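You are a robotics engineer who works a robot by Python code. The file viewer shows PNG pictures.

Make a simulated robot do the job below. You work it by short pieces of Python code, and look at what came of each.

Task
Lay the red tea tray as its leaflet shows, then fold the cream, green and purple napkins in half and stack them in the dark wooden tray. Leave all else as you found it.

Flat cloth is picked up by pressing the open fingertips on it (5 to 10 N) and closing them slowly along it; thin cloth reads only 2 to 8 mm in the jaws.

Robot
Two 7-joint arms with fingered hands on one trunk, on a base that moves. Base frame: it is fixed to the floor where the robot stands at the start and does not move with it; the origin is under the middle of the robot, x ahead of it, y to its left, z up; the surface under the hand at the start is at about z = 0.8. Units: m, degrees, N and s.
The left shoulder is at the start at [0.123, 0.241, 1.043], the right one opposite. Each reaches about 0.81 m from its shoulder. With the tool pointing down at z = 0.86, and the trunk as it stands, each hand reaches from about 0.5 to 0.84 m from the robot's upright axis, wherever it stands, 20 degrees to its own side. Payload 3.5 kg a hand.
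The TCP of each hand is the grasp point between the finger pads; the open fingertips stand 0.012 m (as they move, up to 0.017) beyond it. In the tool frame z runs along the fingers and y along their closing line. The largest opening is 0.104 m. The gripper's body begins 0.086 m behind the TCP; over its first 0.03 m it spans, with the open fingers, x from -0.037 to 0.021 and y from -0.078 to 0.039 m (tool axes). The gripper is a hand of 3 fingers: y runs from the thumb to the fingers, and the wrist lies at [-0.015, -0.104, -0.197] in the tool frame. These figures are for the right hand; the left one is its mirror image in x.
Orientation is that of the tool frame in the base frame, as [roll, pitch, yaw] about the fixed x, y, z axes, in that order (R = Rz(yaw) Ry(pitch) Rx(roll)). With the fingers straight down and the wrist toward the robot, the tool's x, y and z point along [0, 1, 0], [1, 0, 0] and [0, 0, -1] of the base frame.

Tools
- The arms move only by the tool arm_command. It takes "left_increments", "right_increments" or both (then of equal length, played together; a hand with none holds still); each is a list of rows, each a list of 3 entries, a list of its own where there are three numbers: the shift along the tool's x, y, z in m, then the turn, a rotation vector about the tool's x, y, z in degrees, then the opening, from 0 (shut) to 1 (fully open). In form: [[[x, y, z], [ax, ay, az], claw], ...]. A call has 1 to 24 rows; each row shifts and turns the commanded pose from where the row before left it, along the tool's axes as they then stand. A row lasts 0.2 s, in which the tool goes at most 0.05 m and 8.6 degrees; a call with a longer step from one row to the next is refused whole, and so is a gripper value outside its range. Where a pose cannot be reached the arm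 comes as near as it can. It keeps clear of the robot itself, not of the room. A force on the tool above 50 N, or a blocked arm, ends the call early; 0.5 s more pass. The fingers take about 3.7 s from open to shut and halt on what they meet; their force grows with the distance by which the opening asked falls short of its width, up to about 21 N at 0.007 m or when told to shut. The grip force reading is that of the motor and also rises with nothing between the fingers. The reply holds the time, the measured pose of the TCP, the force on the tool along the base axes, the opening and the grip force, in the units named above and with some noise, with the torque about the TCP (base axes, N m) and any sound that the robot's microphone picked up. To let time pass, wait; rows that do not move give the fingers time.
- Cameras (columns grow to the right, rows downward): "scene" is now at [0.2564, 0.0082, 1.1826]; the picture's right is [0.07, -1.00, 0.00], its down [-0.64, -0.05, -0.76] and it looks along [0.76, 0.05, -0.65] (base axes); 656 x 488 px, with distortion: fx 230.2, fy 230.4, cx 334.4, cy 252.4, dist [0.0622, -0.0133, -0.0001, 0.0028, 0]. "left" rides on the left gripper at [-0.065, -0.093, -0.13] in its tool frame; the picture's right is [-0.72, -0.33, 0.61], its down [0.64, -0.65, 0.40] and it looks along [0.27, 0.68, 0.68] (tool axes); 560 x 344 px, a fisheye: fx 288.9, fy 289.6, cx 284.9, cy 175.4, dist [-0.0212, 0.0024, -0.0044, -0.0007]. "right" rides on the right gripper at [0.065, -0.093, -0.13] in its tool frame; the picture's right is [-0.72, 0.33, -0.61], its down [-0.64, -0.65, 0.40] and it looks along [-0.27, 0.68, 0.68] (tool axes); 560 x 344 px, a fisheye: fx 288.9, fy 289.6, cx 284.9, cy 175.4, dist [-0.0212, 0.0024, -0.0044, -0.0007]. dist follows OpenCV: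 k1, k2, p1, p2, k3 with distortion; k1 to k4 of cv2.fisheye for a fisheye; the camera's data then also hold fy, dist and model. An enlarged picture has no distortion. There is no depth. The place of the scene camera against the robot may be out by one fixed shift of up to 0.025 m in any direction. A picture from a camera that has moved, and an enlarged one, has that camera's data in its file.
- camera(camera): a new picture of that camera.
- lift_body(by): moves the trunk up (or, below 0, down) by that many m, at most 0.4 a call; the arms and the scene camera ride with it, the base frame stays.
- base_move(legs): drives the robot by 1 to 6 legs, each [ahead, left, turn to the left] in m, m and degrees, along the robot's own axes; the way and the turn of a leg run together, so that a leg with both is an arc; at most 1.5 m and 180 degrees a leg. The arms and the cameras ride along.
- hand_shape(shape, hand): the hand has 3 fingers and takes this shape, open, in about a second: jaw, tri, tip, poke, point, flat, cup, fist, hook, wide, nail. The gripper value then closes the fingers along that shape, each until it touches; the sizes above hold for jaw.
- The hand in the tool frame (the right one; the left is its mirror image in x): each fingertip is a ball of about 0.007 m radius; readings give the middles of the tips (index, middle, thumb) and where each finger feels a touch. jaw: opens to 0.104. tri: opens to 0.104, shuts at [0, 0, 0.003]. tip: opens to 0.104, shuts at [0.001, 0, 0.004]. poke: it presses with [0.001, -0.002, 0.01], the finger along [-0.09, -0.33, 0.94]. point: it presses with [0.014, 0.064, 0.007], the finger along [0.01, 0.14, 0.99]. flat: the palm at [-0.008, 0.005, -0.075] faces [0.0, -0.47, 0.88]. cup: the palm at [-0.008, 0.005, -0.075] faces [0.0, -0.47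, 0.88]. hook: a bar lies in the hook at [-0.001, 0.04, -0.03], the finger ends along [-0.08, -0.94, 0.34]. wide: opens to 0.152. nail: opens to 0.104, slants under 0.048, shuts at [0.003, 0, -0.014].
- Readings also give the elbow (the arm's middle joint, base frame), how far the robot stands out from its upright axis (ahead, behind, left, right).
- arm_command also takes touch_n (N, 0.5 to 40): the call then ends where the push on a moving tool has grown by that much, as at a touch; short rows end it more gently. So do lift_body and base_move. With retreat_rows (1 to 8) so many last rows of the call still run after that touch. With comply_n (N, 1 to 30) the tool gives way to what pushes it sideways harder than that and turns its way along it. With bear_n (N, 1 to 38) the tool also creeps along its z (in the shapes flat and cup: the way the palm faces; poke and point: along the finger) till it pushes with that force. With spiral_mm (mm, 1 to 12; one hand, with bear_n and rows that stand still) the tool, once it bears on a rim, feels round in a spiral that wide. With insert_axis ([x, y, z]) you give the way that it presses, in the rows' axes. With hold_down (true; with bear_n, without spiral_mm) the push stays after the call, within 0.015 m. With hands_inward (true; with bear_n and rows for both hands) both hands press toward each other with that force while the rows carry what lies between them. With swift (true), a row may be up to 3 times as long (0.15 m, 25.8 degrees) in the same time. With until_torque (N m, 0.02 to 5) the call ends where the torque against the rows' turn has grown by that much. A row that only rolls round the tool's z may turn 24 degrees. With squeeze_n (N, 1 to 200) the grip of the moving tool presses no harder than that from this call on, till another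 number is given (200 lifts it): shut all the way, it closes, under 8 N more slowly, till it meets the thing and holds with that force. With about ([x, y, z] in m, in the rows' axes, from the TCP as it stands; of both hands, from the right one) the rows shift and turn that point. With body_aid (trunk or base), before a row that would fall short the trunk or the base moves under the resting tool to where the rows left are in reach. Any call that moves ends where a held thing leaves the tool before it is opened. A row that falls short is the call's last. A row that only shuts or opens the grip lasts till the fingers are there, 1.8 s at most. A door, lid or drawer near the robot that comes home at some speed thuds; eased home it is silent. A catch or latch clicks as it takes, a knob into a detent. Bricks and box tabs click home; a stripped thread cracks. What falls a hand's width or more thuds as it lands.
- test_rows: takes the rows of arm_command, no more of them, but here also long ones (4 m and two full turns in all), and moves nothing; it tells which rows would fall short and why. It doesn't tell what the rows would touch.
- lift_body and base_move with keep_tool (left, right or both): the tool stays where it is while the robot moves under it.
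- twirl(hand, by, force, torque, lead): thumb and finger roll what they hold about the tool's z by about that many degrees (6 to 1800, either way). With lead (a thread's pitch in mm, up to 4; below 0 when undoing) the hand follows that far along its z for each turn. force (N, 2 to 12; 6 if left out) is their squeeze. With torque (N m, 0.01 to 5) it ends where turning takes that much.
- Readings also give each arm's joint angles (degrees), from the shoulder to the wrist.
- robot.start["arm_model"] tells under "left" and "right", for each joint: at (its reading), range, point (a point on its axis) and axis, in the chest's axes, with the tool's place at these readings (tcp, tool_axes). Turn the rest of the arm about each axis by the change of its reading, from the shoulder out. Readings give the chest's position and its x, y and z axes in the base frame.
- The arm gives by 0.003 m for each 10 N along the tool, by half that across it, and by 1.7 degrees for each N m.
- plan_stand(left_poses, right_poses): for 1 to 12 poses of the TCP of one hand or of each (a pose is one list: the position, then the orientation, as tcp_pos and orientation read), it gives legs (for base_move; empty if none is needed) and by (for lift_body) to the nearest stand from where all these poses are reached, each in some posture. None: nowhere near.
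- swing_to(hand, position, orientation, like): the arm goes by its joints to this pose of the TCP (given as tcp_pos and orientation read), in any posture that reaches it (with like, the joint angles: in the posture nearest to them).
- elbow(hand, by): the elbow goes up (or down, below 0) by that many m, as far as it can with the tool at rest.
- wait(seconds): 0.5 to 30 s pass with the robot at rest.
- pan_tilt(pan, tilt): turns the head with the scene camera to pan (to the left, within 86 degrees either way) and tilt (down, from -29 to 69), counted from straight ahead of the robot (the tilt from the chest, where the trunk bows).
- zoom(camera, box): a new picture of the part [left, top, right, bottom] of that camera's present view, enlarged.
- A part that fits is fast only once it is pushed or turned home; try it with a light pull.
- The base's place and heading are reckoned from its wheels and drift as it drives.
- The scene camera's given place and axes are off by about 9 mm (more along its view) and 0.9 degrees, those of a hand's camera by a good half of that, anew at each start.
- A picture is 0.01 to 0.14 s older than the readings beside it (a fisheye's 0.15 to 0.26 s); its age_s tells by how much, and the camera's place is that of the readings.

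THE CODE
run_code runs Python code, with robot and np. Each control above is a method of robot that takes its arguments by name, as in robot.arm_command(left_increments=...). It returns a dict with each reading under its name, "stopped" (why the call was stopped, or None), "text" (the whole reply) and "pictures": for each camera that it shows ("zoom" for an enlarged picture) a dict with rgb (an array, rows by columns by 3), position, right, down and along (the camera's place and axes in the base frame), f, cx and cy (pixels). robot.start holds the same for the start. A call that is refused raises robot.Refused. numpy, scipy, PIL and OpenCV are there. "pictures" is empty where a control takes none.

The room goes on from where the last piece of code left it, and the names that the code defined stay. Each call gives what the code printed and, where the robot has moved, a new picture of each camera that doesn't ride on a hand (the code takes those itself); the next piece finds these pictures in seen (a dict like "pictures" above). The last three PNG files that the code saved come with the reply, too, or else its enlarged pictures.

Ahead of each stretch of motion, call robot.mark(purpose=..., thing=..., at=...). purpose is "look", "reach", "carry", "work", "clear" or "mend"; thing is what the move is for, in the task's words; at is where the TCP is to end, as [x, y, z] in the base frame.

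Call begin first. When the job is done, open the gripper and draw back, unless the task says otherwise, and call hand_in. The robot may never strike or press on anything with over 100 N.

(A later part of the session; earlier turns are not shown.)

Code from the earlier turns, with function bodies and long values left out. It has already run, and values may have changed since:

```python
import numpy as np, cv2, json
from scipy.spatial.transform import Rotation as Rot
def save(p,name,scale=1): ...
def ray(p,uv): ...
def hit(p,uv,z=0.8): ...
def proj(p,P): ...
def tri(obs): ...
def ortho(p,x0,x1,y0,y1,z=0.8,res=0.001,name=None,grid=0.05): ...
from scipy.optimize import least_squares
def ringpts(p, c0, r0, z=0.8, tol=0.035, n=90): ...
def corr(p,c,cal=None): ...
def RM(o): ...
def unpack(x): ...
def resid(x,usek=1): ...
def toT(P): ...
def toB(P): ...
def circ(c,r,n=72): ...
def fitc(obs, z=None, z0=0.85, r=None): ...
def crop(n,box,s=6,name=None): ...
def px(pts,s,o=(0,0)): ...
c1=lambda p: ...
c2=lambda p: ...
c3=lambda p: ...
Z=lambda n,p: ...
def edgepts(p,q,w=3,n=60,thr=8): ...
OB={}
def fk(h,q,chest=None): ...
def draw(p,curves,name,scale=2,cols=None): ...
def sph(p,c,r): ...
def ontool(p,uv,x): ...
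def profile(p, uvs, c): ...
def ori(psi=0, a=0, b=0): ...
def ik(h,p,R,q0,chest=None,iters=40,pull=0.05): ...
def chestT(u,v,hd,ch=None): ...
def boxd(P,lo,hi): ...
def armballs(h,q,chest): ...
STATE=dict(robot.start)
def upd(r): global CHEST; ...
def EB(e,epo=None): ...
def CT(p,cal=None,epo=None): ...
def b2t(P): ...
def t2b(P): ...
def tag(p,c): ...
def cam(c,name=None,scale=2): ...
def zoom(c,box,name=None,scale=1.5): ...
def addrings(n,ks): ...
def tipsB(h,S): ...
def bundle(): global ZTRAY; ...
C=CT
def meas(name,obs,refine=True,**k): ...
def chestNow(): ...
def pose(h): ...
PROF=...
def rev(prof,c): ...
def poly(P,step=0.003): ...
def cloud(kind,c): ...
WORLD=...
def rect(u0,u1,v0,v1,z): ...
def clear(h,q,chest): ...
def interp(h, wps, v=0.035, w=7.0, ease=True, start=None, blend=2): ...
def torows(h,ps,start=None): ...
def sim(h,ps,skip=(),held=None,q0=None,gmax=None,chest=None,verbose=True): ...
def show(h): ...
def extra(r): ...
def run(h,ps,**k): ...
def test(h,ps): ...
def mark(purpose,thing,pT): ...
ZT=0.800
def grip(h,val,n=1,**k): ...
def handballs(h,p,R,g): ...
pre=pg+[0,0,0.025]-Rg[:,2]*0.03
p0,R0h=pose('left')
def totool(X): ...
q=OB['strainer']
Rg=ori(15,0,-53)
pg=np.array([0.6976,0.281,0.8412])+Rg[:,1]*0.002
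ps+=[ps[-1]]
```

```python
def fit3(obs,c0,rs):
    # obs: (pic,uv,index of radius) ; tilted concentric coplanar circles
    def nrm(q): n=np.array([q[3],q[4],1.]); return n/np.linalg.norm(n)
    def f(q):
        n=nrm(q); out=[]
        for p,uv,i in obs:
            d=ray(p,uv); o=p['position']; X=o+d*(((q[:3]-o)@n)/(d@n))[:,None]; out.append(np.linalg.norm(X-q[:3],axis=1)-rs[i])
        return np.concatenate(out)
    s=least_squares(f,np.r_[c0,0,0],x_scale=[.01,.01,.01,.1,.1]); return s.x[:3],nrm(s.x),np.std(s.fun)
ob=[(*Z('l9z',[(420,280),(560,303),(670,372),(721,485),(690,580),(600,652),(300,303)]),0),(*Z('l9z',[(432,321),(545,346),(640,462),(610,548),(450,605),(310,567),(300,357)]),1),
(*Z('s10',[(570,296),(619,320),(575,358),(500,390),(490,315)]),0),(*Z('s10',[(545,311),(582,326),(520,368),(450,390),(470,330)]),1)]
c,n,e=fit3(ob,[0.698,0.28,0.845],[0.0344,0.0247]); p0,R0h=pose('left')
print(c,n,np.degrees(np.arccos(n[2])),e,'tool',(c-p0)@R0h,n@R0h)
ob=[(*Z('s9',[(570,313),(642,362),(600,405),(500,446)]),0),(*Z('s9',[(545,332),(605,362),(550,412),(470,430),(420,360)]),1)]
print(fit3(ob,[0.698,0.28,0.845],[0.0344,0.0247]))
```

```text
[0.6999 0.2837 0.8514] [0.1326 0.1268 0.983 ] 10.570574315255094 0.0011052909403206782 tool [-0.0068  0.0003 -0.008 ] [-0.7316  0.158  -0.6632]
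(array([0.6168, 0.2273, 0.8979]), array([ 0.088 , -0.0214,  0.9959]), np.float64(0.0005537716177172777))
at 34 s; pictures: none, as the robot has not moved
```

```python
def fit3(obs,c0,rs):
    def nrm(q): n=np.array([q[3],q[4],1.]); return n/np.linalg.norm(n)
    def f(q):
        n=nrm(q); out=[]
        for p,uv,i in obs:
            r_,dz=rs[i]; c=q[:3]+n*dz
            d=ray(p,uv); o=p['position']; X=o+d*(((c-o)@n)/(d@n))[:,None]; out.append(np.linalg.norm(X-c,axis=1)-r_)
        return np.concatenate(out)
    s=least_squares(f,np.r_[c0,0,0],x_scale=[.01,.01,.01,.1,.1],loss='soft_l1',f_scale=0.001); return s.x[:3],nrm(s.x),np.std(s.fun)
SR=[(0.0344,0),(0.0247,0),(0.0248,-0.0405)]
ob=[(*Z('l9z',[(420,280),(560,303),(670,372),(721,485),(690,580),(600,652),(300,303)]),0),(*Z('l9z',[(432,321),(545,346),(640,462),(610,548),(450,605),(310,567),(300,357)]),1),(*Z('l9z',[(303,545),(360,515),(430,507),(500,527),(572,573)]),2),
(*Z('s10',[(570,296),(619,320),(575,358),(500,390),(490,315)]),0),(*Z('s10',[(545,311),(582,326),(520,368),(450,390),(470,330)]),1)]
c,n,e=fit3(ob,[0.698,0.28,0.85],SR); p0,R0h=pose('left'); ct=(c-p0)@R0h; nt=n@R0h
print(c,n,np.degrees(np.arccos(n[2])),e,'tool',ct,nt)
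def upright(nt,psi):
    R=ori(psi,0,-50); n=R@nt; ax=np.cross(n,[0,0,1]); R=Rot.from_rotvec(ax/np.linalg.norm(ax)*np.arccos(n[2])).as_matrix()@R
    y=R[:,1]; return Rot.from_euler('z',psi-np.degrees(np.arctan2(y[1],y[0])),degrees=True).as_matrix()@R
Rp=upright(nt,30); MOUTH=np.array([0.6995,-0.121,0.889])
pp=MOUTH+[0,0,0.042+0.008]-Rp@ct
held=(cloud('strainer',np.array([0,0,-0.044]))@Rp)+ct
del WORLD['strainer']
ps=interp('left',[(p0+[0,-0.005,0.05],None,0,0.02),(np.array([0.695,0.14,0.925]),upright(nt,25),0),(pp+[0,0.03,0.0],Rp,0),(pp,Rp,0,0.015)],v=0.035,blend=3); ps+=[ps[-1]]
sim('left',ps,held=held); test('left',ps); print(pp)
```

```text
[0.7006 0.2838 0.851 ] [0.1158 0.138  0.9836] 10.378778721148253 0.0014383081167214109 tool [-0.0065  0.0011 -0.0076] [-0.7228  0.1448 -0.6757]
left 19 rows; ikerr 0.0000 q_end [ 88   6 -65  80  16 -70 110] qmin [ 74   6 -65  62  16 -70  21] qmax [ 89  55 -48  98 104 -39 110] 
   {'held-pot': (0.005, 15), 'pot': (0.0285, 14), 'shelf': (0.0374, 15), 'table': (0.0382, 0)}
every row is in reach
left fingertips at the last pose, as now bent (base frame): [[0.714, 0.194, 0.932], [0.648, 0.189, 0.96], [0.672, 0.14, 0.923]]
[ 0.7003 -0.1218  0.929 ]
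at 34 s; pictures: scene
```

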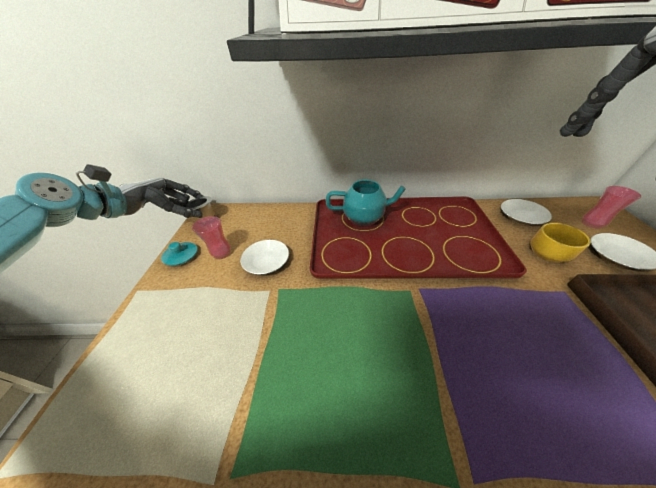

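```python
pp=pp+[0,0,0.007]
ps=interp('left',[(p0+[0,-0.005,0.05],None,0,0.02),(np.array([0.695,0.14,0.93]),upright(nt,25),0),(pp+[0,0.03,0.0],Rp,0),(pp,Rp,0,0.015)],v=0.035,blend=3); ps+=[ps[-1]]
mark('carry','strainer',pp-[0,0,0.036])
r=run('left',ps); print(STATE['left_fingertips'])
cam('left','l10',2); zoom('left',[200,130,380,335],'l10z'); zoom('scene',[310,120,430,235],'s11')
```

```text
> left_touch: [[-0.0002, 0.0328, -0.0009], [0.015, 0.0207, -0.0242], [-0.0014, -0.0281, -0.0007]] | left joints allow a turn about the tool's z of: [130.0, -70.0]
left T [ 0.6993 -0.1221  0.936 ] z [ 0.445 -0.588 -0.676] y [0.86  0.492 0.139] F [0.1, 0.7, -1.4] gap 0.0568 gf 6.9 q [91.1, 7.0, -67.7, 80.2, 18.7, -69.8, 112.4] elb [0.389 0.19  0.973] clr [0.03  0.085 0.598 0.118] stop None
[[-0.0006, 0.0371, 0.0038], [0.0086, -0.0024, -0.0596], [-0.0015, -0.0334, 0.0032]]
at 38 s; pictures: scene, l10.png, l10z.png, s11.png
```

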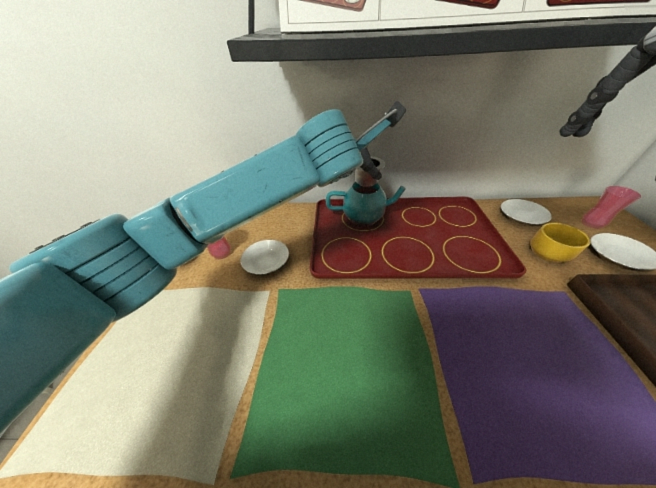

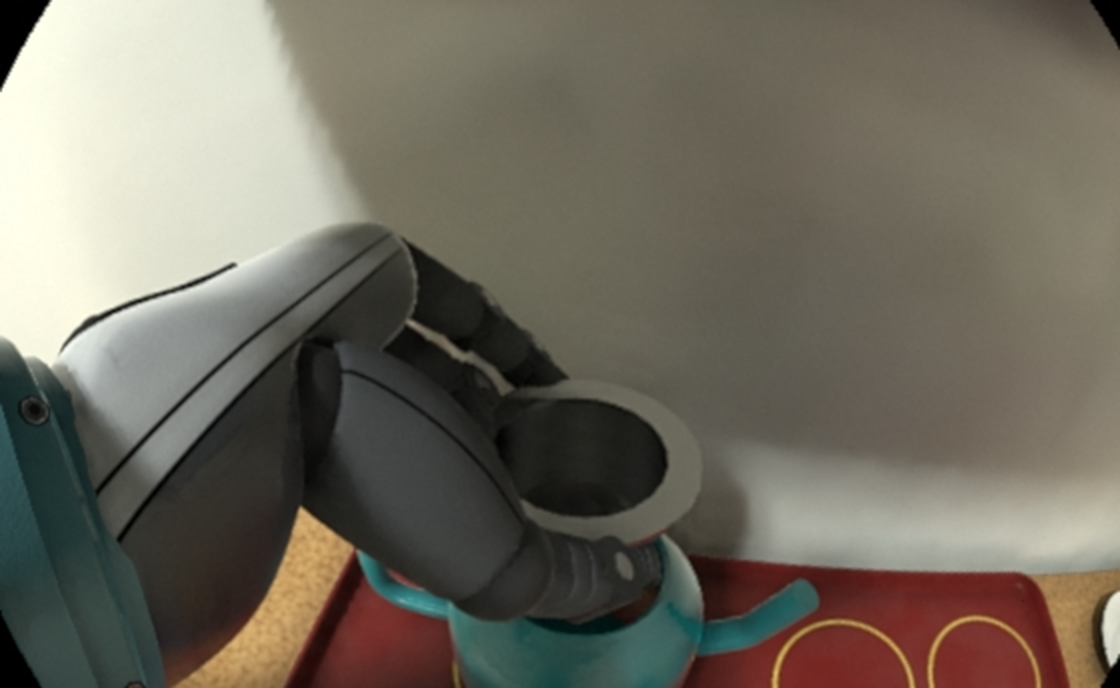

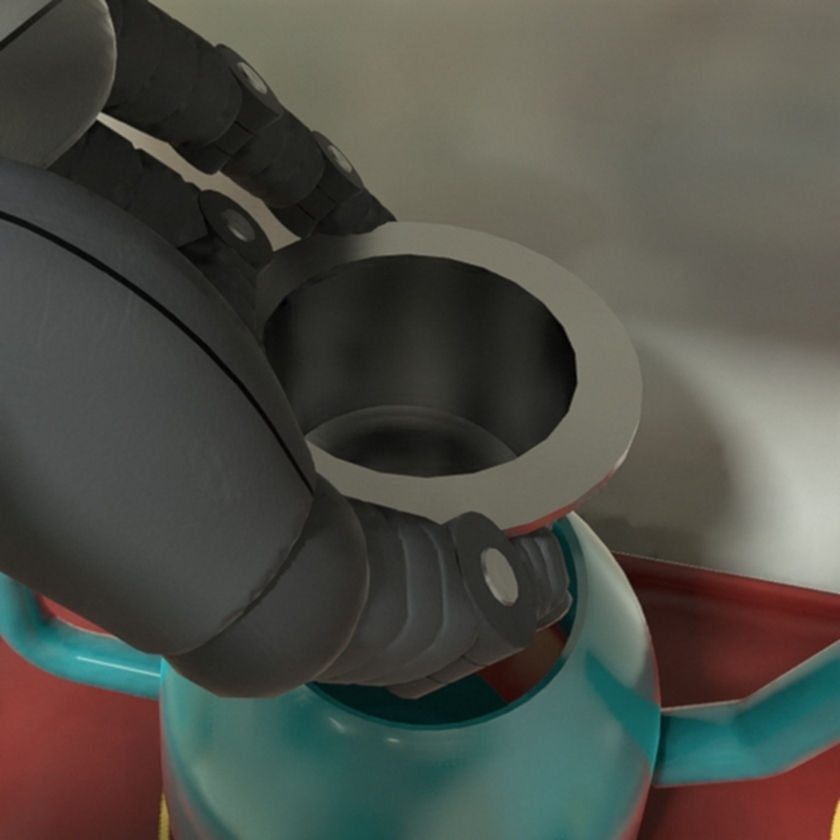

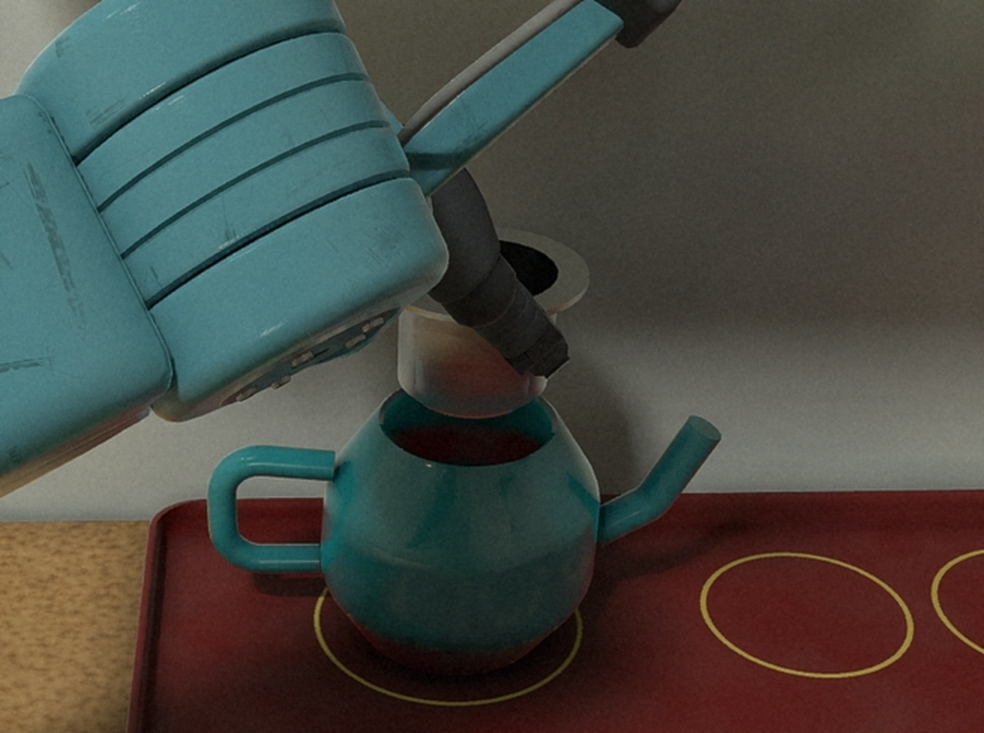

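```python
SR=[(0.0344,0),(0.0247,0),(0.0248,-0.0405),(0.0268,-0.0425)]
ob=[(*Z('l10z',[(410,222),(520,243),(605,302),(643,390),(618,460),(540,519),(300,243)]),0),(*Z('l10z',[(410,254),(490,271),(560,322),(577,372),(548,438),(430,477),(330,455),(265,345),(320,268)]),1),(*Z('l10z',[(310,432),(360,410),(410,406),(470,423),(515,456)]),2),
(*Z('s11',[(530,231),(590,272),(560,313),(575,250),(440,320)]),0),(*Z('s11',[(520,243),(558,270),(540,294)]),1),(*Z('s11',[(400,383),(425,406),(475,417),(520,408),(545,390)]),3)]
c,n,e=fit3(ob,[0.6995,-0.121,0.945],SR); p0,R0h=pose('left'); ct=(c-p0)@R0h; nt=n@R0h
print(c,n,np.degrees(np.arccos(n[2])),e,'tool',ct,nt,'bottom',c-0.0425*n)
meas('mouth',[Z('l10z',[(316,684),(370,715),(430,725),(500,709),(555,668),(577,600),(570,545)]),Z('s11',[(380,420),(410,452),(470,465),(530,454),(553,428),(392,396)])],refine=False,z0=0.889)
m=OB['mouth']
def tc(c,n,r):
    a=np.cross(n,[1,0,0]);a/=np.linalg.norm(a);b=np.cross(n,a);t=np.linspace(0,2*np.pi,60);return c+r*(np.outer(np.cos(t),a)+np.outer(np.sin(t),b))
cs=[tc(c+n*dz,n,r_) for r_,dz in SR]+[circ(m[:3],m[3])]
draw(C('l10z'),cs,'t1',1.5);draw(C('s11'),cs,'t2',2)
```

```text
[ 0.7002 -0.1215  0.9436] [-0.0275  0.0001  0.9996] 1.5781362954494067 0.002186174892833481 tool [-0.0054  0.0021 -0.0051] [-0.717   0.115  -0.6876] bottom [ 0.7014 -0.1215  0.9011]
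mouth      [ 0.7029 -0.1226  0.8889] r 0.0313 e 0.0008 | manual [ 0.7029 -0.1226  0.8889  0.0313]
at 38 s; pictures: t1.png, t2.png
```

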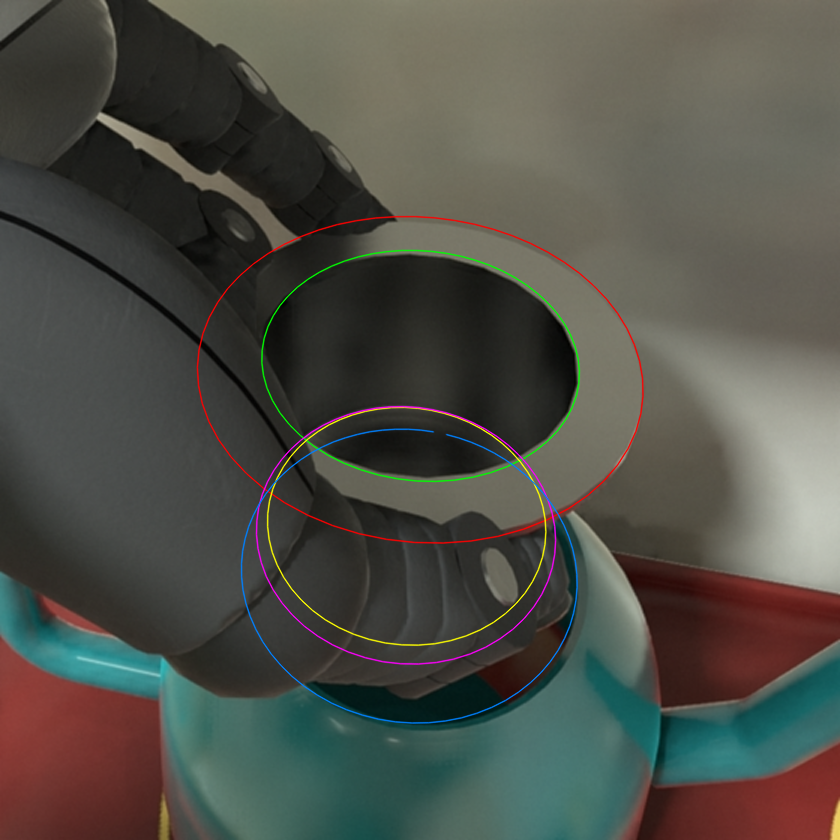

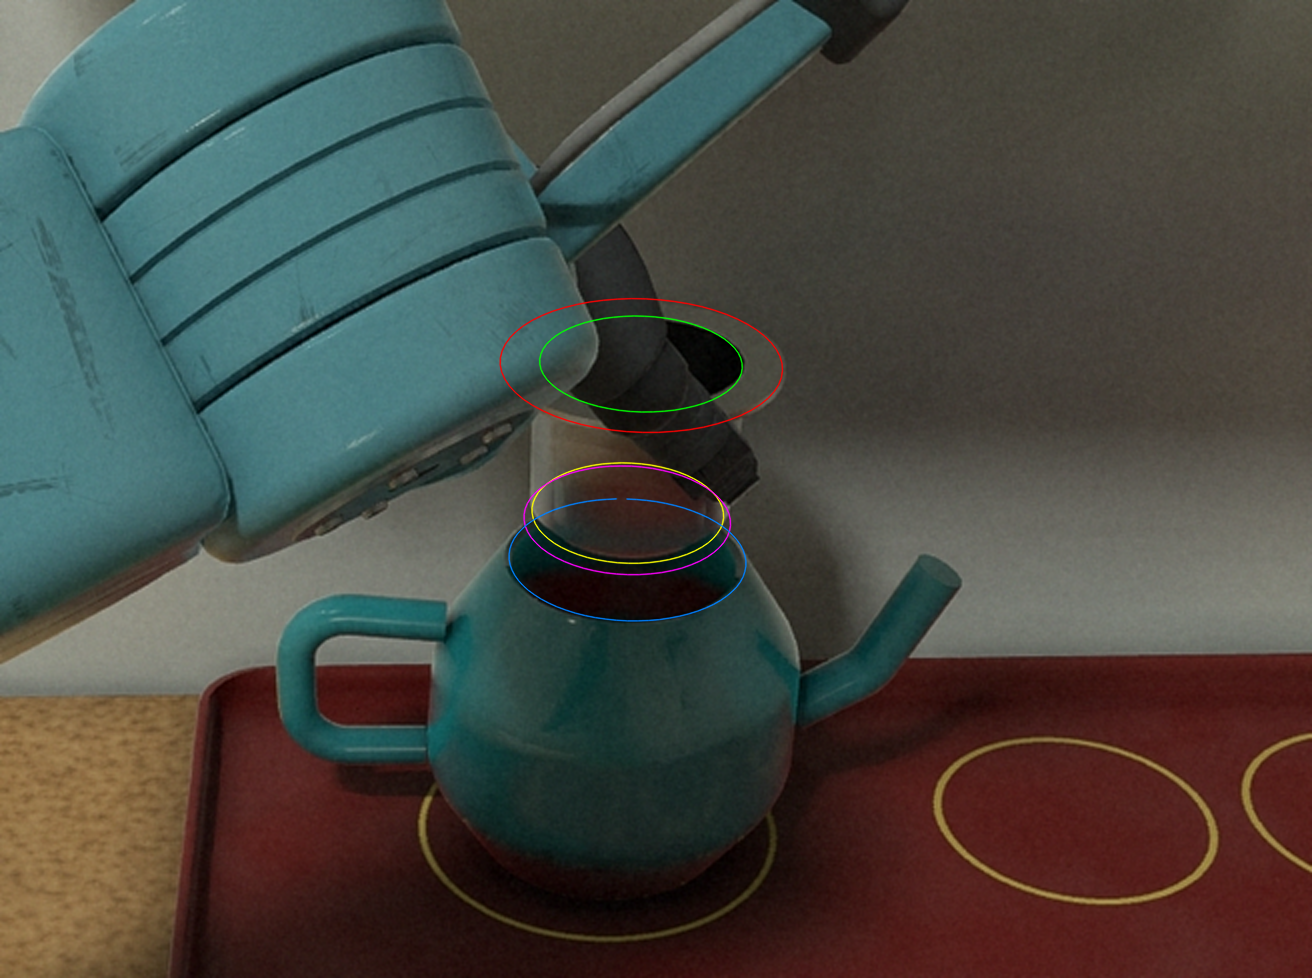

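```python
best=[]
for dep in (0.032,0.034,0.036,0.038,0.040,0.042):
    for ro in (0.025,0.0265):
        SR=[(0.0344,0),(0.0247,0),(0.0247,-dep+0.002),(ro,-dep)]
        c,n,e=fit3(ob,[0.6995,-0.121,0.945],SR); print(dep,ro,c,n,round(e,4),'bottom',c-dep*n)
mo=[Z('l10z',[(316,684),(370,715),(430,725),(500,709),(555,668),(577,600)]),Z('s11',[(380,420),(410,452),(470,465),(530,454),(553,428),(392,396)])]
print(fitc(mo,r=0.0297,z0=0.889),fitc(mo[:1],r=0.0297,z=0.889),fitc(mo[1:],r=0.0297,z=0.889))
```

```text
0.032 0.025 [ 0.6982 -0.1213  0.9438] [-0.0099  0.048   0.9988] 0.0033 bottom [ 0.6985 -0.1229  0.9118]
0.032 0.0265 [ 0.6982 -0.1214  0.9438] [-0.0095  0.0476  0.9988] 0.003 bottom [ 0.6985 -0.1229  0.9118]
0.034 0.025 [ 0.698  -0.1213  0.944 ] [-0.0027  0.0452  0.999 ] 0.0023 bottom [ 0.6981 -0.1229  0.9101]
0.034 0.0265 [ 0.6981 -0.1213  0.944 ] [-0.0027  0.0445  0.999 ] 0.0021 bottom [ 0.6982 -0.1228  0.9101]
0.036 0.025 [ 0.6981 -0.1213  0.9442] [-0.0022  0.0373  0.9993] 0.0015 bottom [ 0.6982 -0.1226  0.9082]
0.036 0.0265 [ 0.6982 -0.1213  0.9442] [-0.0014  0.0368  0.9993] 0.0013 bottom [ 0.6983 -0.1226  0.9082]
0.038 0.025 [ 0.6984 -0.1213  0.9444] [-0.0006  0.0224  0.9997] 0.0009 bottom [ 0.6984 -0.1222  0.9064]
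0.038 0.0265 [ 0.6982 -0.1214  0.9449] [0.0082 0.0151 0.9999] 0.0011 bottom [ 0.6979 -0.122   0.9069]
0.04 0.025 [ 0.699  -0.1215  0.9445] [-0.0043  0.0076  1.    ] 0.001 bottom [ 0.6991 -0.1218  0.9045]
0.04 0.0265 [ 0.699  -0.1215  0.9445] [-0.0041  0.0057  1.    ] 0.0014 bottom [ 0.6991 -0.1217  0.9045]
0.042 0.025 [ 0.7    -0.1215  0.9438] [-0.0233  0.0053  0.9997] 0.0016 bottom [ 0.7009 -0.1218  0.9018]
0.042 0.0265 [ 0.7    -0.1215  0.9437] [-0.0241  0.0018  0.9997] 0.002 bottom [ 0.701  -0.1216  0.9017]
(array([ 0.701 , -0.1225,  0.8892,  0.0297]), 0.0011701267295366553) (array([ 0.7014, -0.1248,  0.889 ,  0.0297]), 0.00023701883791217077) (array([ 0.7013, -0.1212,  0.889 ,  0.0297]), 0.0004631780608308016)
at 38 s; pictures: none, as the robot has not moved
```

```python
p0,R0h=pose('left')
ps=interp('left',[(p0+[0.0015,0,-0.010],None,0),(p0+[0.0015,0,-0.036],None,0)],v=0.004,blend=1)
r=run('left',ps,touch_n=3)
zoom('left',[200,130,380,335],'l11z'); zoom('scene',[310,130,430,235],'s12')
```

```text
> left_touch: [[-0.0025, 0.0331, -0.0008], [0.0148, 0.0209, -0.0239], [0.0019, -0.0301, 0.0022]] | left joints allow a turn about the tool's z of: [130.0, -80.0] | stopped in row 10 (left hand): the force on the tool changed by as much as was asked; the commanded pose now lies on the row's line, as far along as the tool got
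left T [ 0.7001 -0.1224  0.9025] z [ 0.446 -0.588 -0.675] y [0.859 0.494 0.137] F [0.3, -0.1, 0.2] gap 0.0568 gf 7.0 q [88.5, 7.4, -70.0, 79.7, 15.9, -67.0, 114.9] elb [0.385 0.192 0.957] clr [0.063 0.084 0.598 0.102] stop stopped in row 10 (left hand): the force on the tool changed by as much as was asked; the commanded pose now lies on the row's line, as far along as the tool got
at 41 s; pictures: scene, l11z.png, s12.png
```

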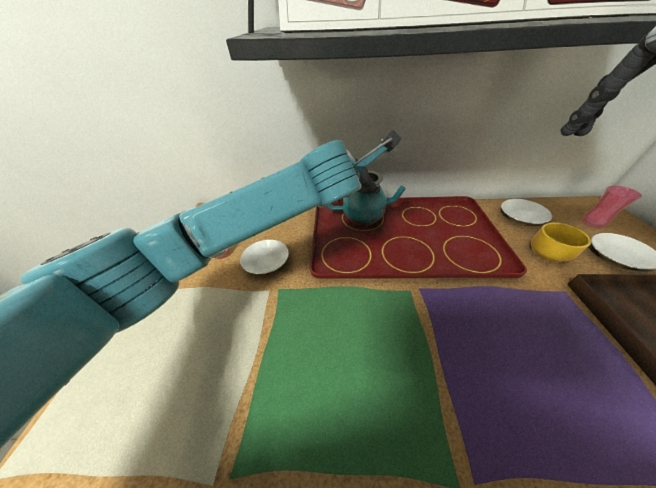

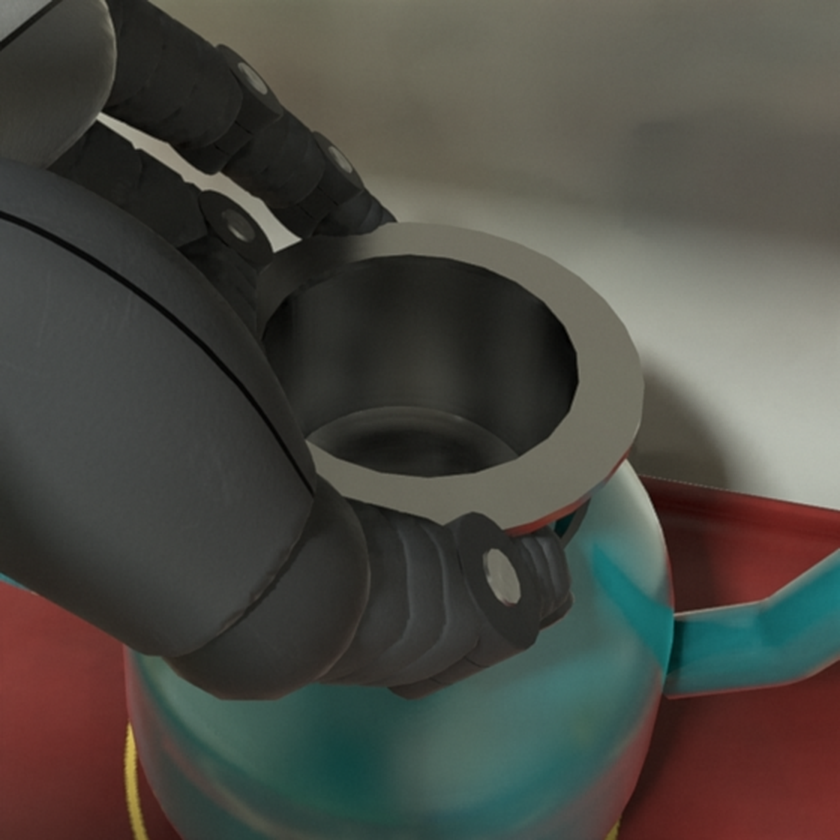

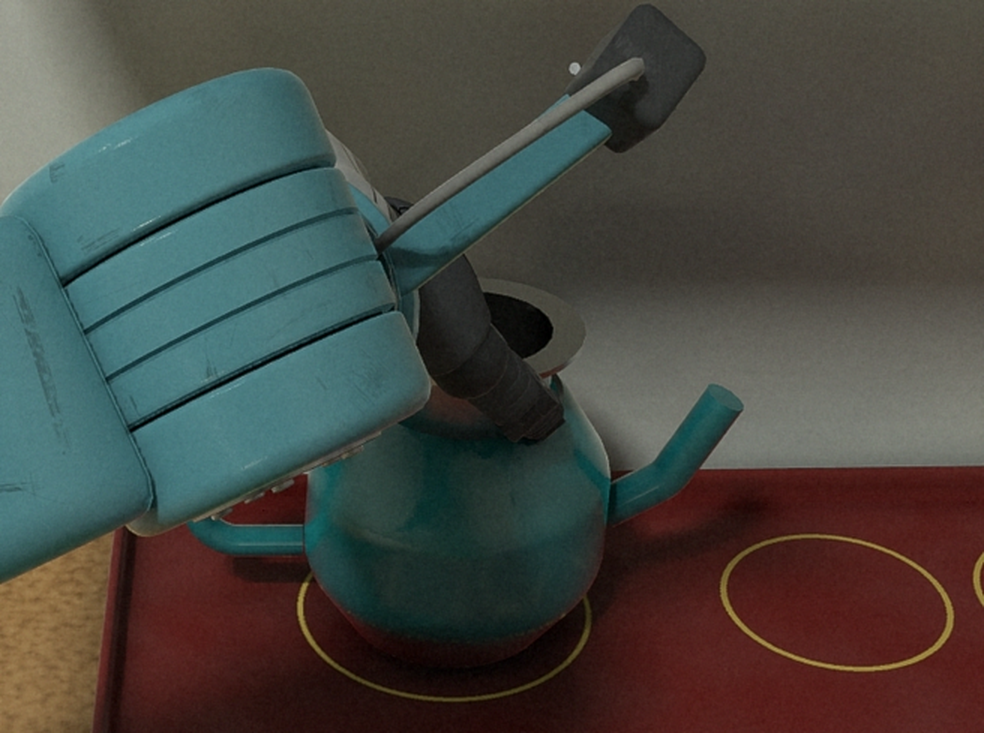

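```python
p0,R0h=pose('left')
mark('clear','strainer',p0+[0,0,0.001])
ps=[(p0+[0,0,0.001],R0h,0.6)]+[(p0+[0,0,0.001],R0h,g) for g in (0.65,0.70,0.75,0.80,0.85,0.85)]
r=run('left',ps); print(STATE['left_fingertips'])
zoom('left',[200,130,380,335],'l12z'); zoom('scene',[310,130,430,235],'s13')
```

```text
> left_mean force: [0.16, 0.7, -1.4] | right_mean force: [-0.28, -0.09, 0.0] | left joints allow a turn about the tool's z of: [130.0, -80.0]
left T [ 0.701  -0.1216  0.9026] z [ 0.445 -0.588 -0.676] y [0.86  0.492 0.139] F [0.2, 0.6, -1.4] gap 0.0887 gf 0.0 q [88.5, 7.5, -69.9, 79.6, 15.9, -66.9, 114.8] elb [0.385 0.192 0.957] clr [0.063 0.083 0.599 0.102] stop None
[[0.0003, 0.0518, 0.0035], [0.0085, -0.0037, -0.0467], [0.0004, -0.0513, 0.0038]]
at 44 s; pictures: scene, l12z.png, s13.png
```

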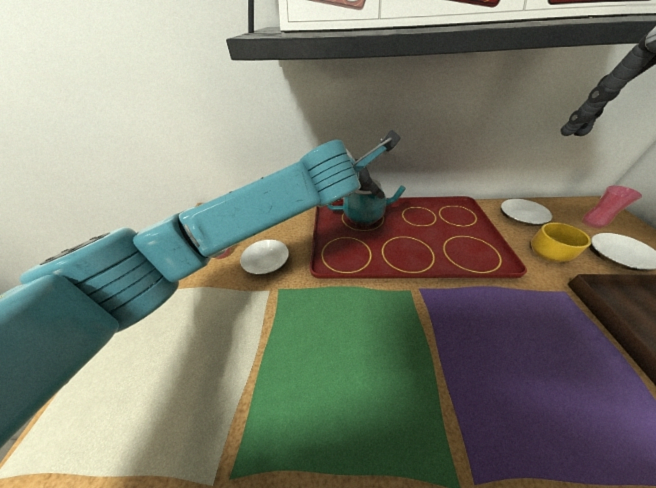

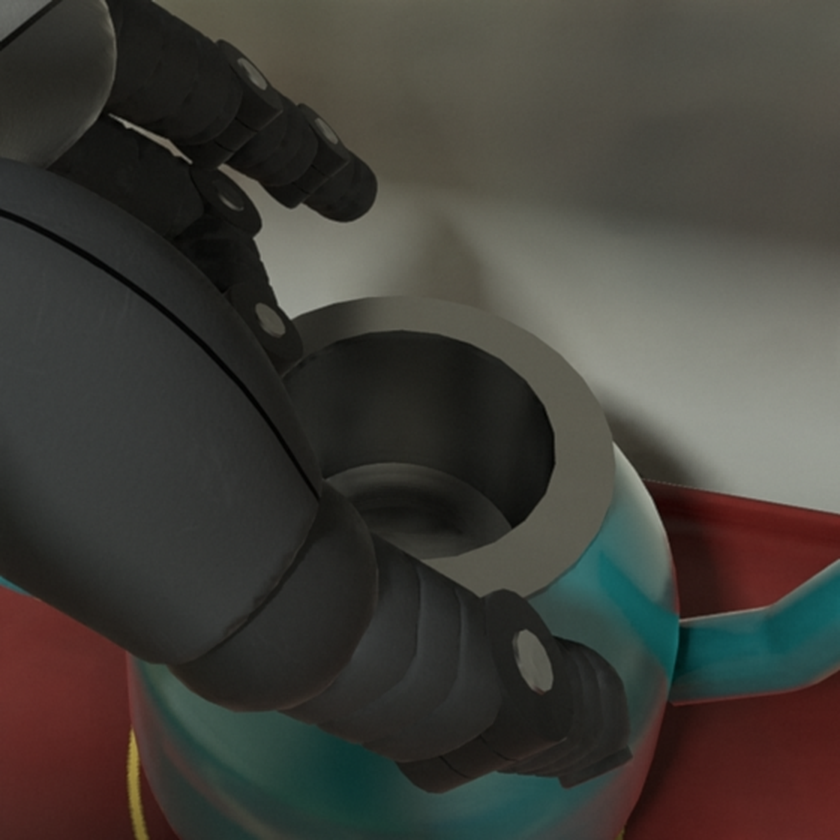

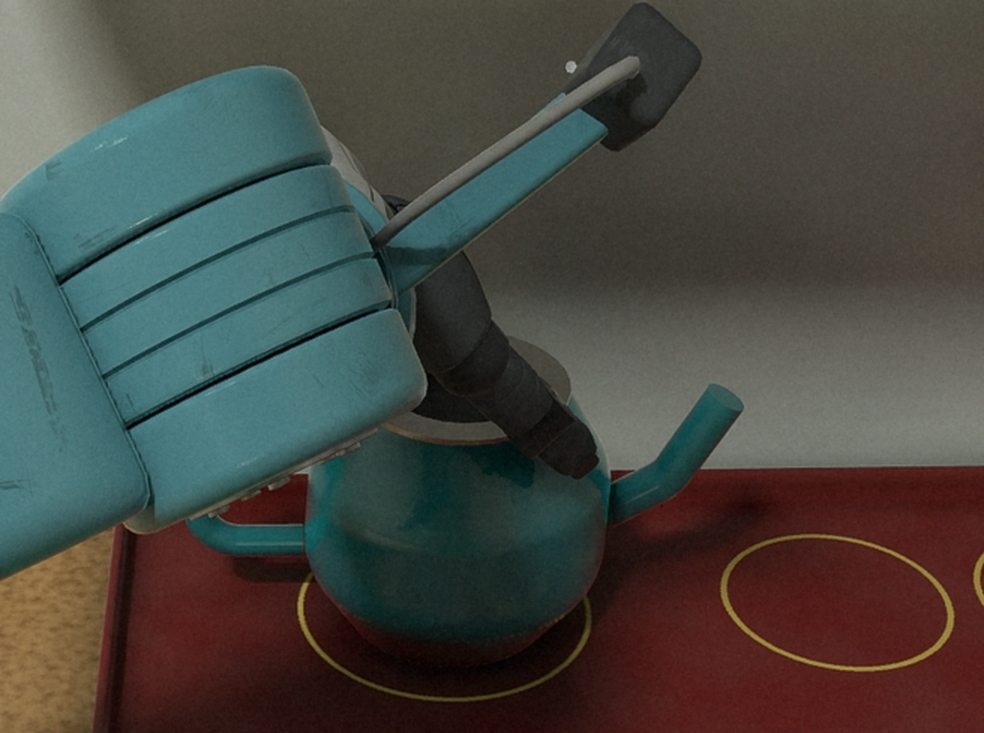

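```python
meas('tlid',[Z('s3a',[(168,575),(420,545),(340,484),(270,645),(380,603)]),Z('s4c',[(119,627),(416,540),(335,489),(200,685),(330,640)])],refine=False)
meas('tlid2',[Z('s4c',[(119,627),(416,540),(335,489),(200,685),(330,640)])],refine=False,z=0.811)
meas('glass1',[Z('s3a',[(426,373),(643,350),(550,298),(520,427),(470,315)]),Z('s8',[(497,567),(703,515),(630,485),(560,607),(540,510)])],refine=False)
WORLD['strainer']=('strainer',[0.6995,-0.121,0.847]); WORLD['lid']=('lid',[*OB['tlid2'][:2],ZT]); WORLD['glass1']=('glass',[*OB['glass1'][:2],ZT])
p0,R0h=pose('left')
Rg=ori(25,0,-47); pg=np.array([*OB['tlid2'][:2],0.829]); pre=pg+[0,0,0.022]-Rg[:,2]*0.025
ps=interp('left',[(p0-R0h[:,2]*0.03+[0,0,0.004],None,0.85,0.02),(np.array([0.62,0.18,0.935]),Rg,0.6),(np.array([0.575,0.29,0.91]),Rg,0.45),(pre,Rg,0.42,0.02)],v=0.04,blend=3); ps+=[ps[-1]]
q=sim('left',ps); sim('left',interp('left',[(pg,Rg,0.42)],start=ps[-1],v=0.01),q0=q); test('left',ps)
mark('reach','teapot lid',pg)
r=run('left',ps); print(STATE['left_fingertips'])
zoom('left',[230,170,400,330],'l13z'); zoom('scene',[125,190,235,280],'s14'); zoom('scene',[310,160,430,250],'s15')
```

```text
tlid       [0.5692 0.28   0.8143] r 0.0335 e 0.0011 | manual [0.5692 0.28   0.8143 0.0335]
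tlid2      [0.5732 0.2841 0.811 ] r 0.0338 e 0.0009 | manual [0.5732 0.2841 0.811  0.0338]
glass1     [0.5819 0.2004 0.8801] r 0.0260 e 0.0009 | manual [0.5819 0.2004 0.8801 0.026 ]
left 18 rows; ikerr 0.0000 q_end [ 65  85 -55 109  78 -27  69] qmin [ 65   8 -69  81  16 -71  69] qmax [ 89  85 -52 111  78 -27 114] 
   {'strainer': (0.0095, 0), 'pot': (0.0123, 0), 'lid': (0.0314, 16), 'glass1': (0.0317, 11), 'backwall': (0.0373, 0), 'shelf': (0.0384, 4)}
left 6 rows; ikerr 0.0000 q_end [ 61  81 -57 108  67 -24  76] qmin [ 61  81 -57 108  67 -27  69] qmax [ 64  85 -56 109  77 -24  76] 
   {'lid': (0.0084, 5), 'table': (0.0195, 5)}
every row is in reach
left fingertips at the last pose, as now bent (base frame): [[0.435, 0.538, 0.867], [0.366, 0.525, 0.895], [0.366, 0.461, 0.867]]
  > left joints allow a turn about the tool's z of: [10.0, -160.0]
left T [0.5643 0.3008 0.8694] z [ 0.318 -0.658 -0.683] y [0.904 0.428 0.008] F [1.3, 0.5, -1.5] gap 0.0433 gf 0.0 q [65.8, 86.0, -56.9, 109.9, 76.0, -26.8, 70.7] elb [0.137 0.478 1.025] clr [0.263 0.206 0.969 0.103] stop None
[[-0.0004, 0.0289, 0.0036], [0.0085, -0.0037, -0.0467], [0.0003, -0.03, 0.0036]]
at 47 s; pictures: scene, l13z.png, s14.png, s15.png
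```

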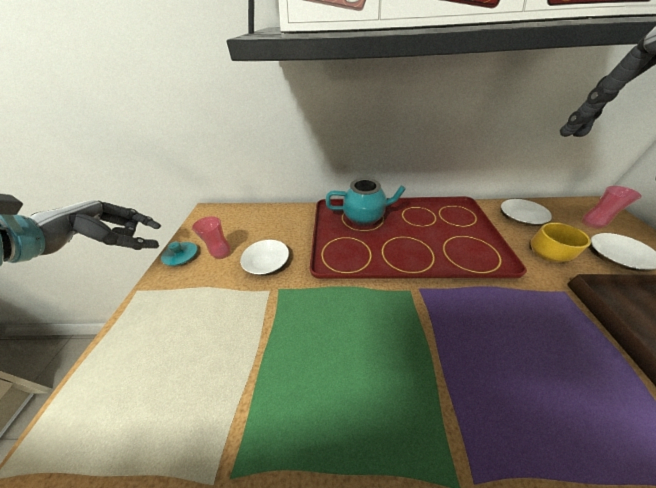

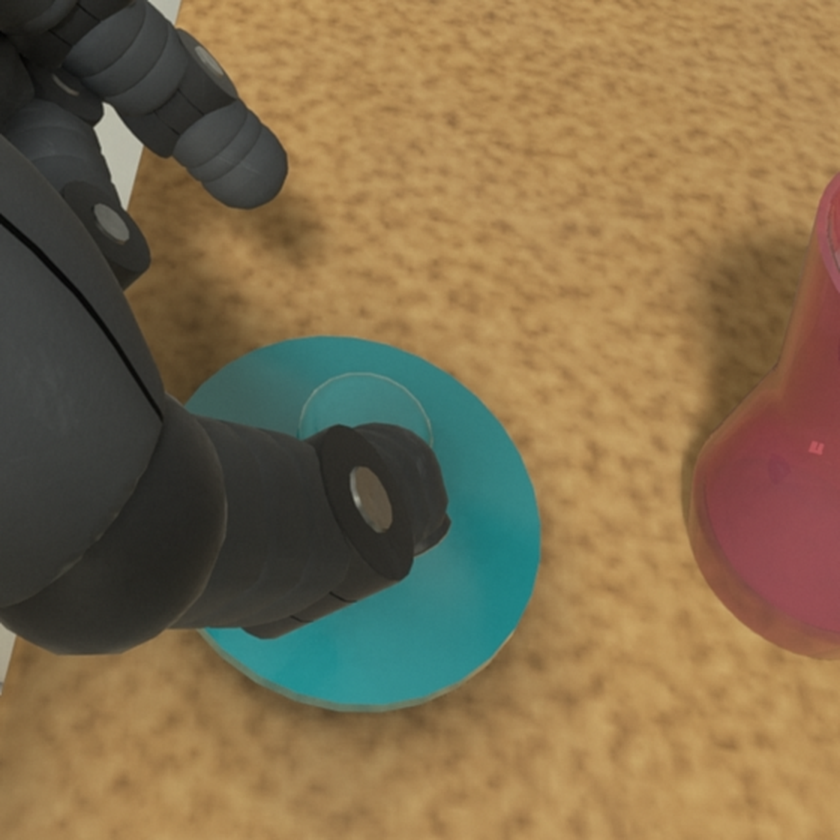

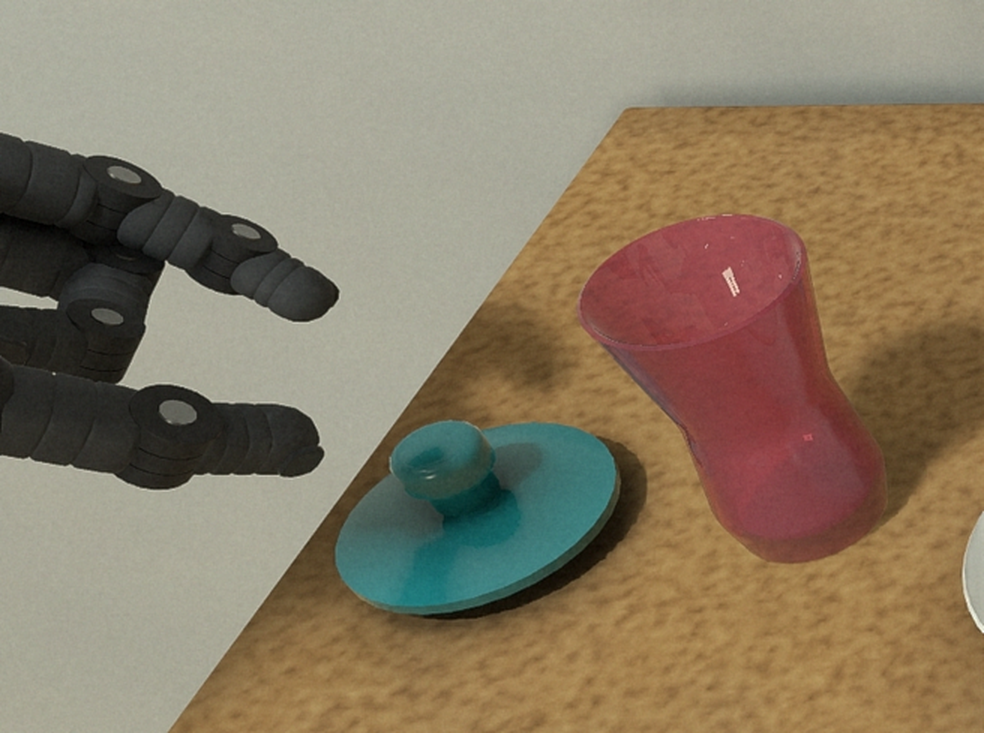

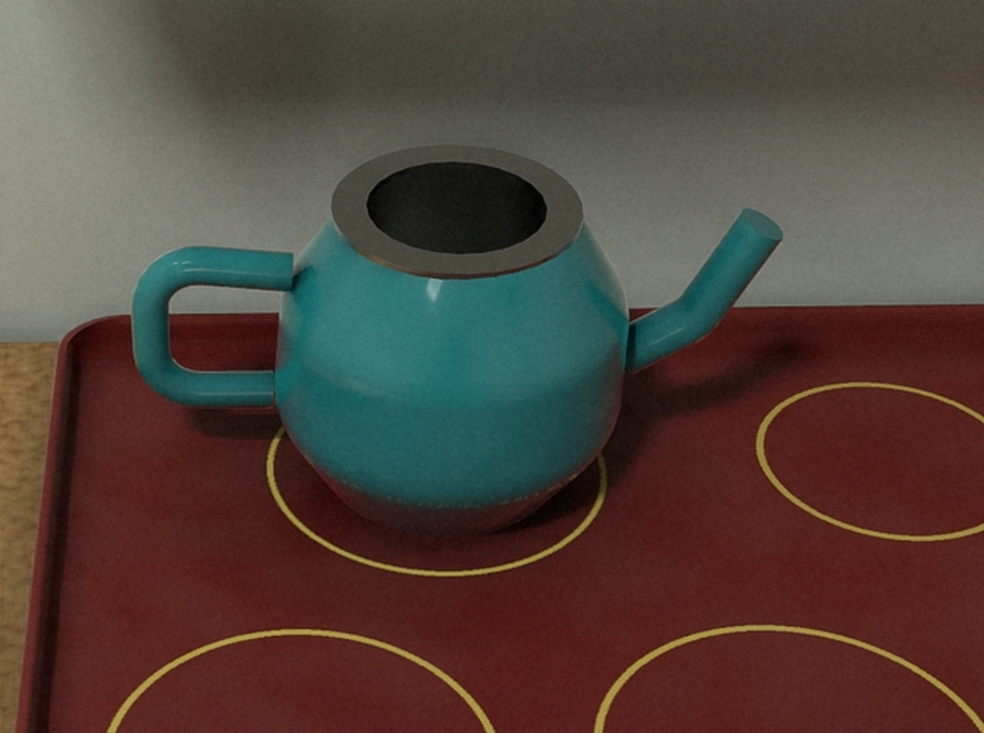

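```python
p0,R0h=pose('left')
for nm,a,b in [('idx tip',(303,290),(243,166)),('thumb tip',(283,440),(392,482))]:
    X,e=tri([(C('s14'),px(a,1.5)),(C('l13z'),px(b,1.5))]); print(nm,totool(X),np.round(e,4))
meas('tlid',[Z('s14',[(335,555),(545,422),(616,470),(540,562),(420,606),(365,500)]),Z('l13z',[(190,400),(330,336),(460,385),(540,530),(490,658),(365,706),(240,665)])],refine=False)
c=OB['tlid']
meas('knobtop',[Z('l13z',[(300,425),(320,386),(360,373),(410,395),(433,440)])],refine=False,z=0.832)
for z in (0.826,0.83,0.834): print(fitc([Z('l13z',[(300,425),(320,386),(360,373),(410,395),(433,440)])],z=z)[0],fitc([Z('s14',[(389,460),(410,432),(455,420),(480,428)])],z=z,r=0.0112)[0])
draw(C('s14'),[circ([c[0],c[1],z],r_) for z,r_ in [(0.8325,0.0105),(0.823,0.0113),(c[2],0.008),(c[2],c[3])]],'t1',2)
meas('strA',[Z('s15',[(367,205),(547,208),(455,161),(457,254)])],refine=False,r=0.0247,z0=0.891)
meas('strA',[Z('s15',[(367,205),(547,208),(455,161),(457,254)]),Z('l12z',[(400,330),(480,350),(545,415),(555,460),(515,527),(450,558),(310,358)])],refine=False,z0=0.891)
```

```text
idx tip [-0.0017  0.0291  0.0043] [0.0018 0.0018]
thumb tip [-0.0014 -0.0278  0.0034] [0.0003 0.0003]
tlid       [0.5707 0.284  0.8116] r 0.0328 e 0.0012 | manual [0.5707 0.284  0.8116 0.0328]
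knobtop    [0.5705 0.2844 0.832 ] r 0.0107 e 0.0001 | manual [0.5705 0.2844 0.832  0.0107]
[0.5743 0.2836 0.826  0.011 ] [0.5811 0.2917 0.826  0.0112]
[0.5717 0.2842 0.83   0.0108] [0.5767 0.2875 0.83   0.0112]
[0.5692 0.2847 0.834  0.0105] [0.5723 0.2832 0.834  0.0112]
strA       [ 0.6954 -0.1194  0.895 ] r 0.0247 e 0.0001 | manual [ 0.6954 -0.1194  0.895   0.0247]
strA       [ 0.7023 -0.12    0.891 ] r 0.0247 e 0.0004 | manual [ 0.7023 -0.12    0.891   0.0247]
at 47 s; pictures: t1.png
```

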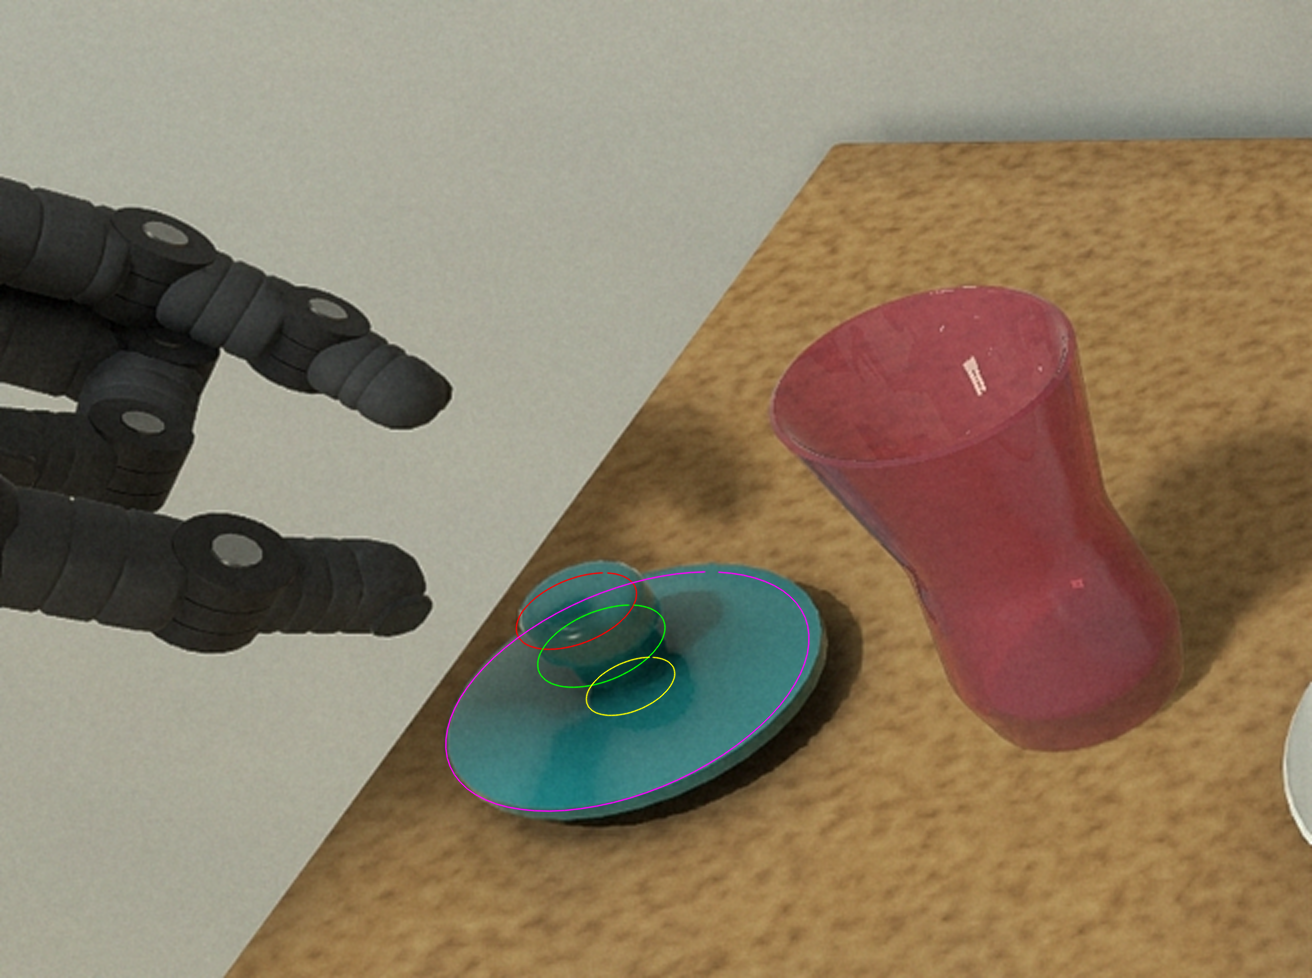

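```python
kn=np.array([0.5705,0.2848,0.8285]); pg=kn-Rg[:,2]*0.003
WORLD['lid']=('lid',[kn[0],kn[1],ZT])
ps=interp('left',[(pg,Rg,0.38)],v=0.012); ps+=[ps[-1]]
r=run('left',ps)
r=grip('left',0,n=2,squeeze_n=8)
zoom('left',[200,130,370,300],'l14z'); zoom('scene',[125,200,235,280],'s16')
```

```text
> left joints allow a turn about the tool's z of: [10.0, -160.0]
left T [0.5694 0.2861 0.8304] z [ 0.306 -0.666 -0.681] y [ 0.908  0.419 -0.001] F [0.1, 0.3, -0.9] gap 0.0396 gf 0.0 q [62.3, 82.0, -58.6, 108.3, 68.4, -23.5, 75.3] elb [0.151 0.475 1.008] clr [0.267 0.2   0.968 0.064] stop None
  > left_mean force: [0.2, 0.2, -0.82] | left_touch: [[-0.0012, 0.0097, 0.0044], -, [0.0003, -0.0104, 0.0029]] | right_mean force: [-0.29, -0.2, 0.08] | left joints allow a turn about the tool's z of: [10.0, -160.0]
left T [0.5694 0.2863 0.8303] z [ 0.306 -0.666 -0.681] y [ 0.908  0.419 -0.001] F [0.2, -0.3, -0.6] gap 0.0187 gf 7.8 q [62.3, 82.0, -58.5, 108.3, 68.4, -23.4, 75.3] elb [0.151 0.475 1.008] clr [0.267 0.2   0.968 0.065] stop None
  tips [[-0.0007, 0.0138, 0.0044], [0.0093, -0.0026, -0.0543], [0.0, -0.0165, 0.0034]]
at 51 s; pictures: scene, l14z.png, s16.png
```

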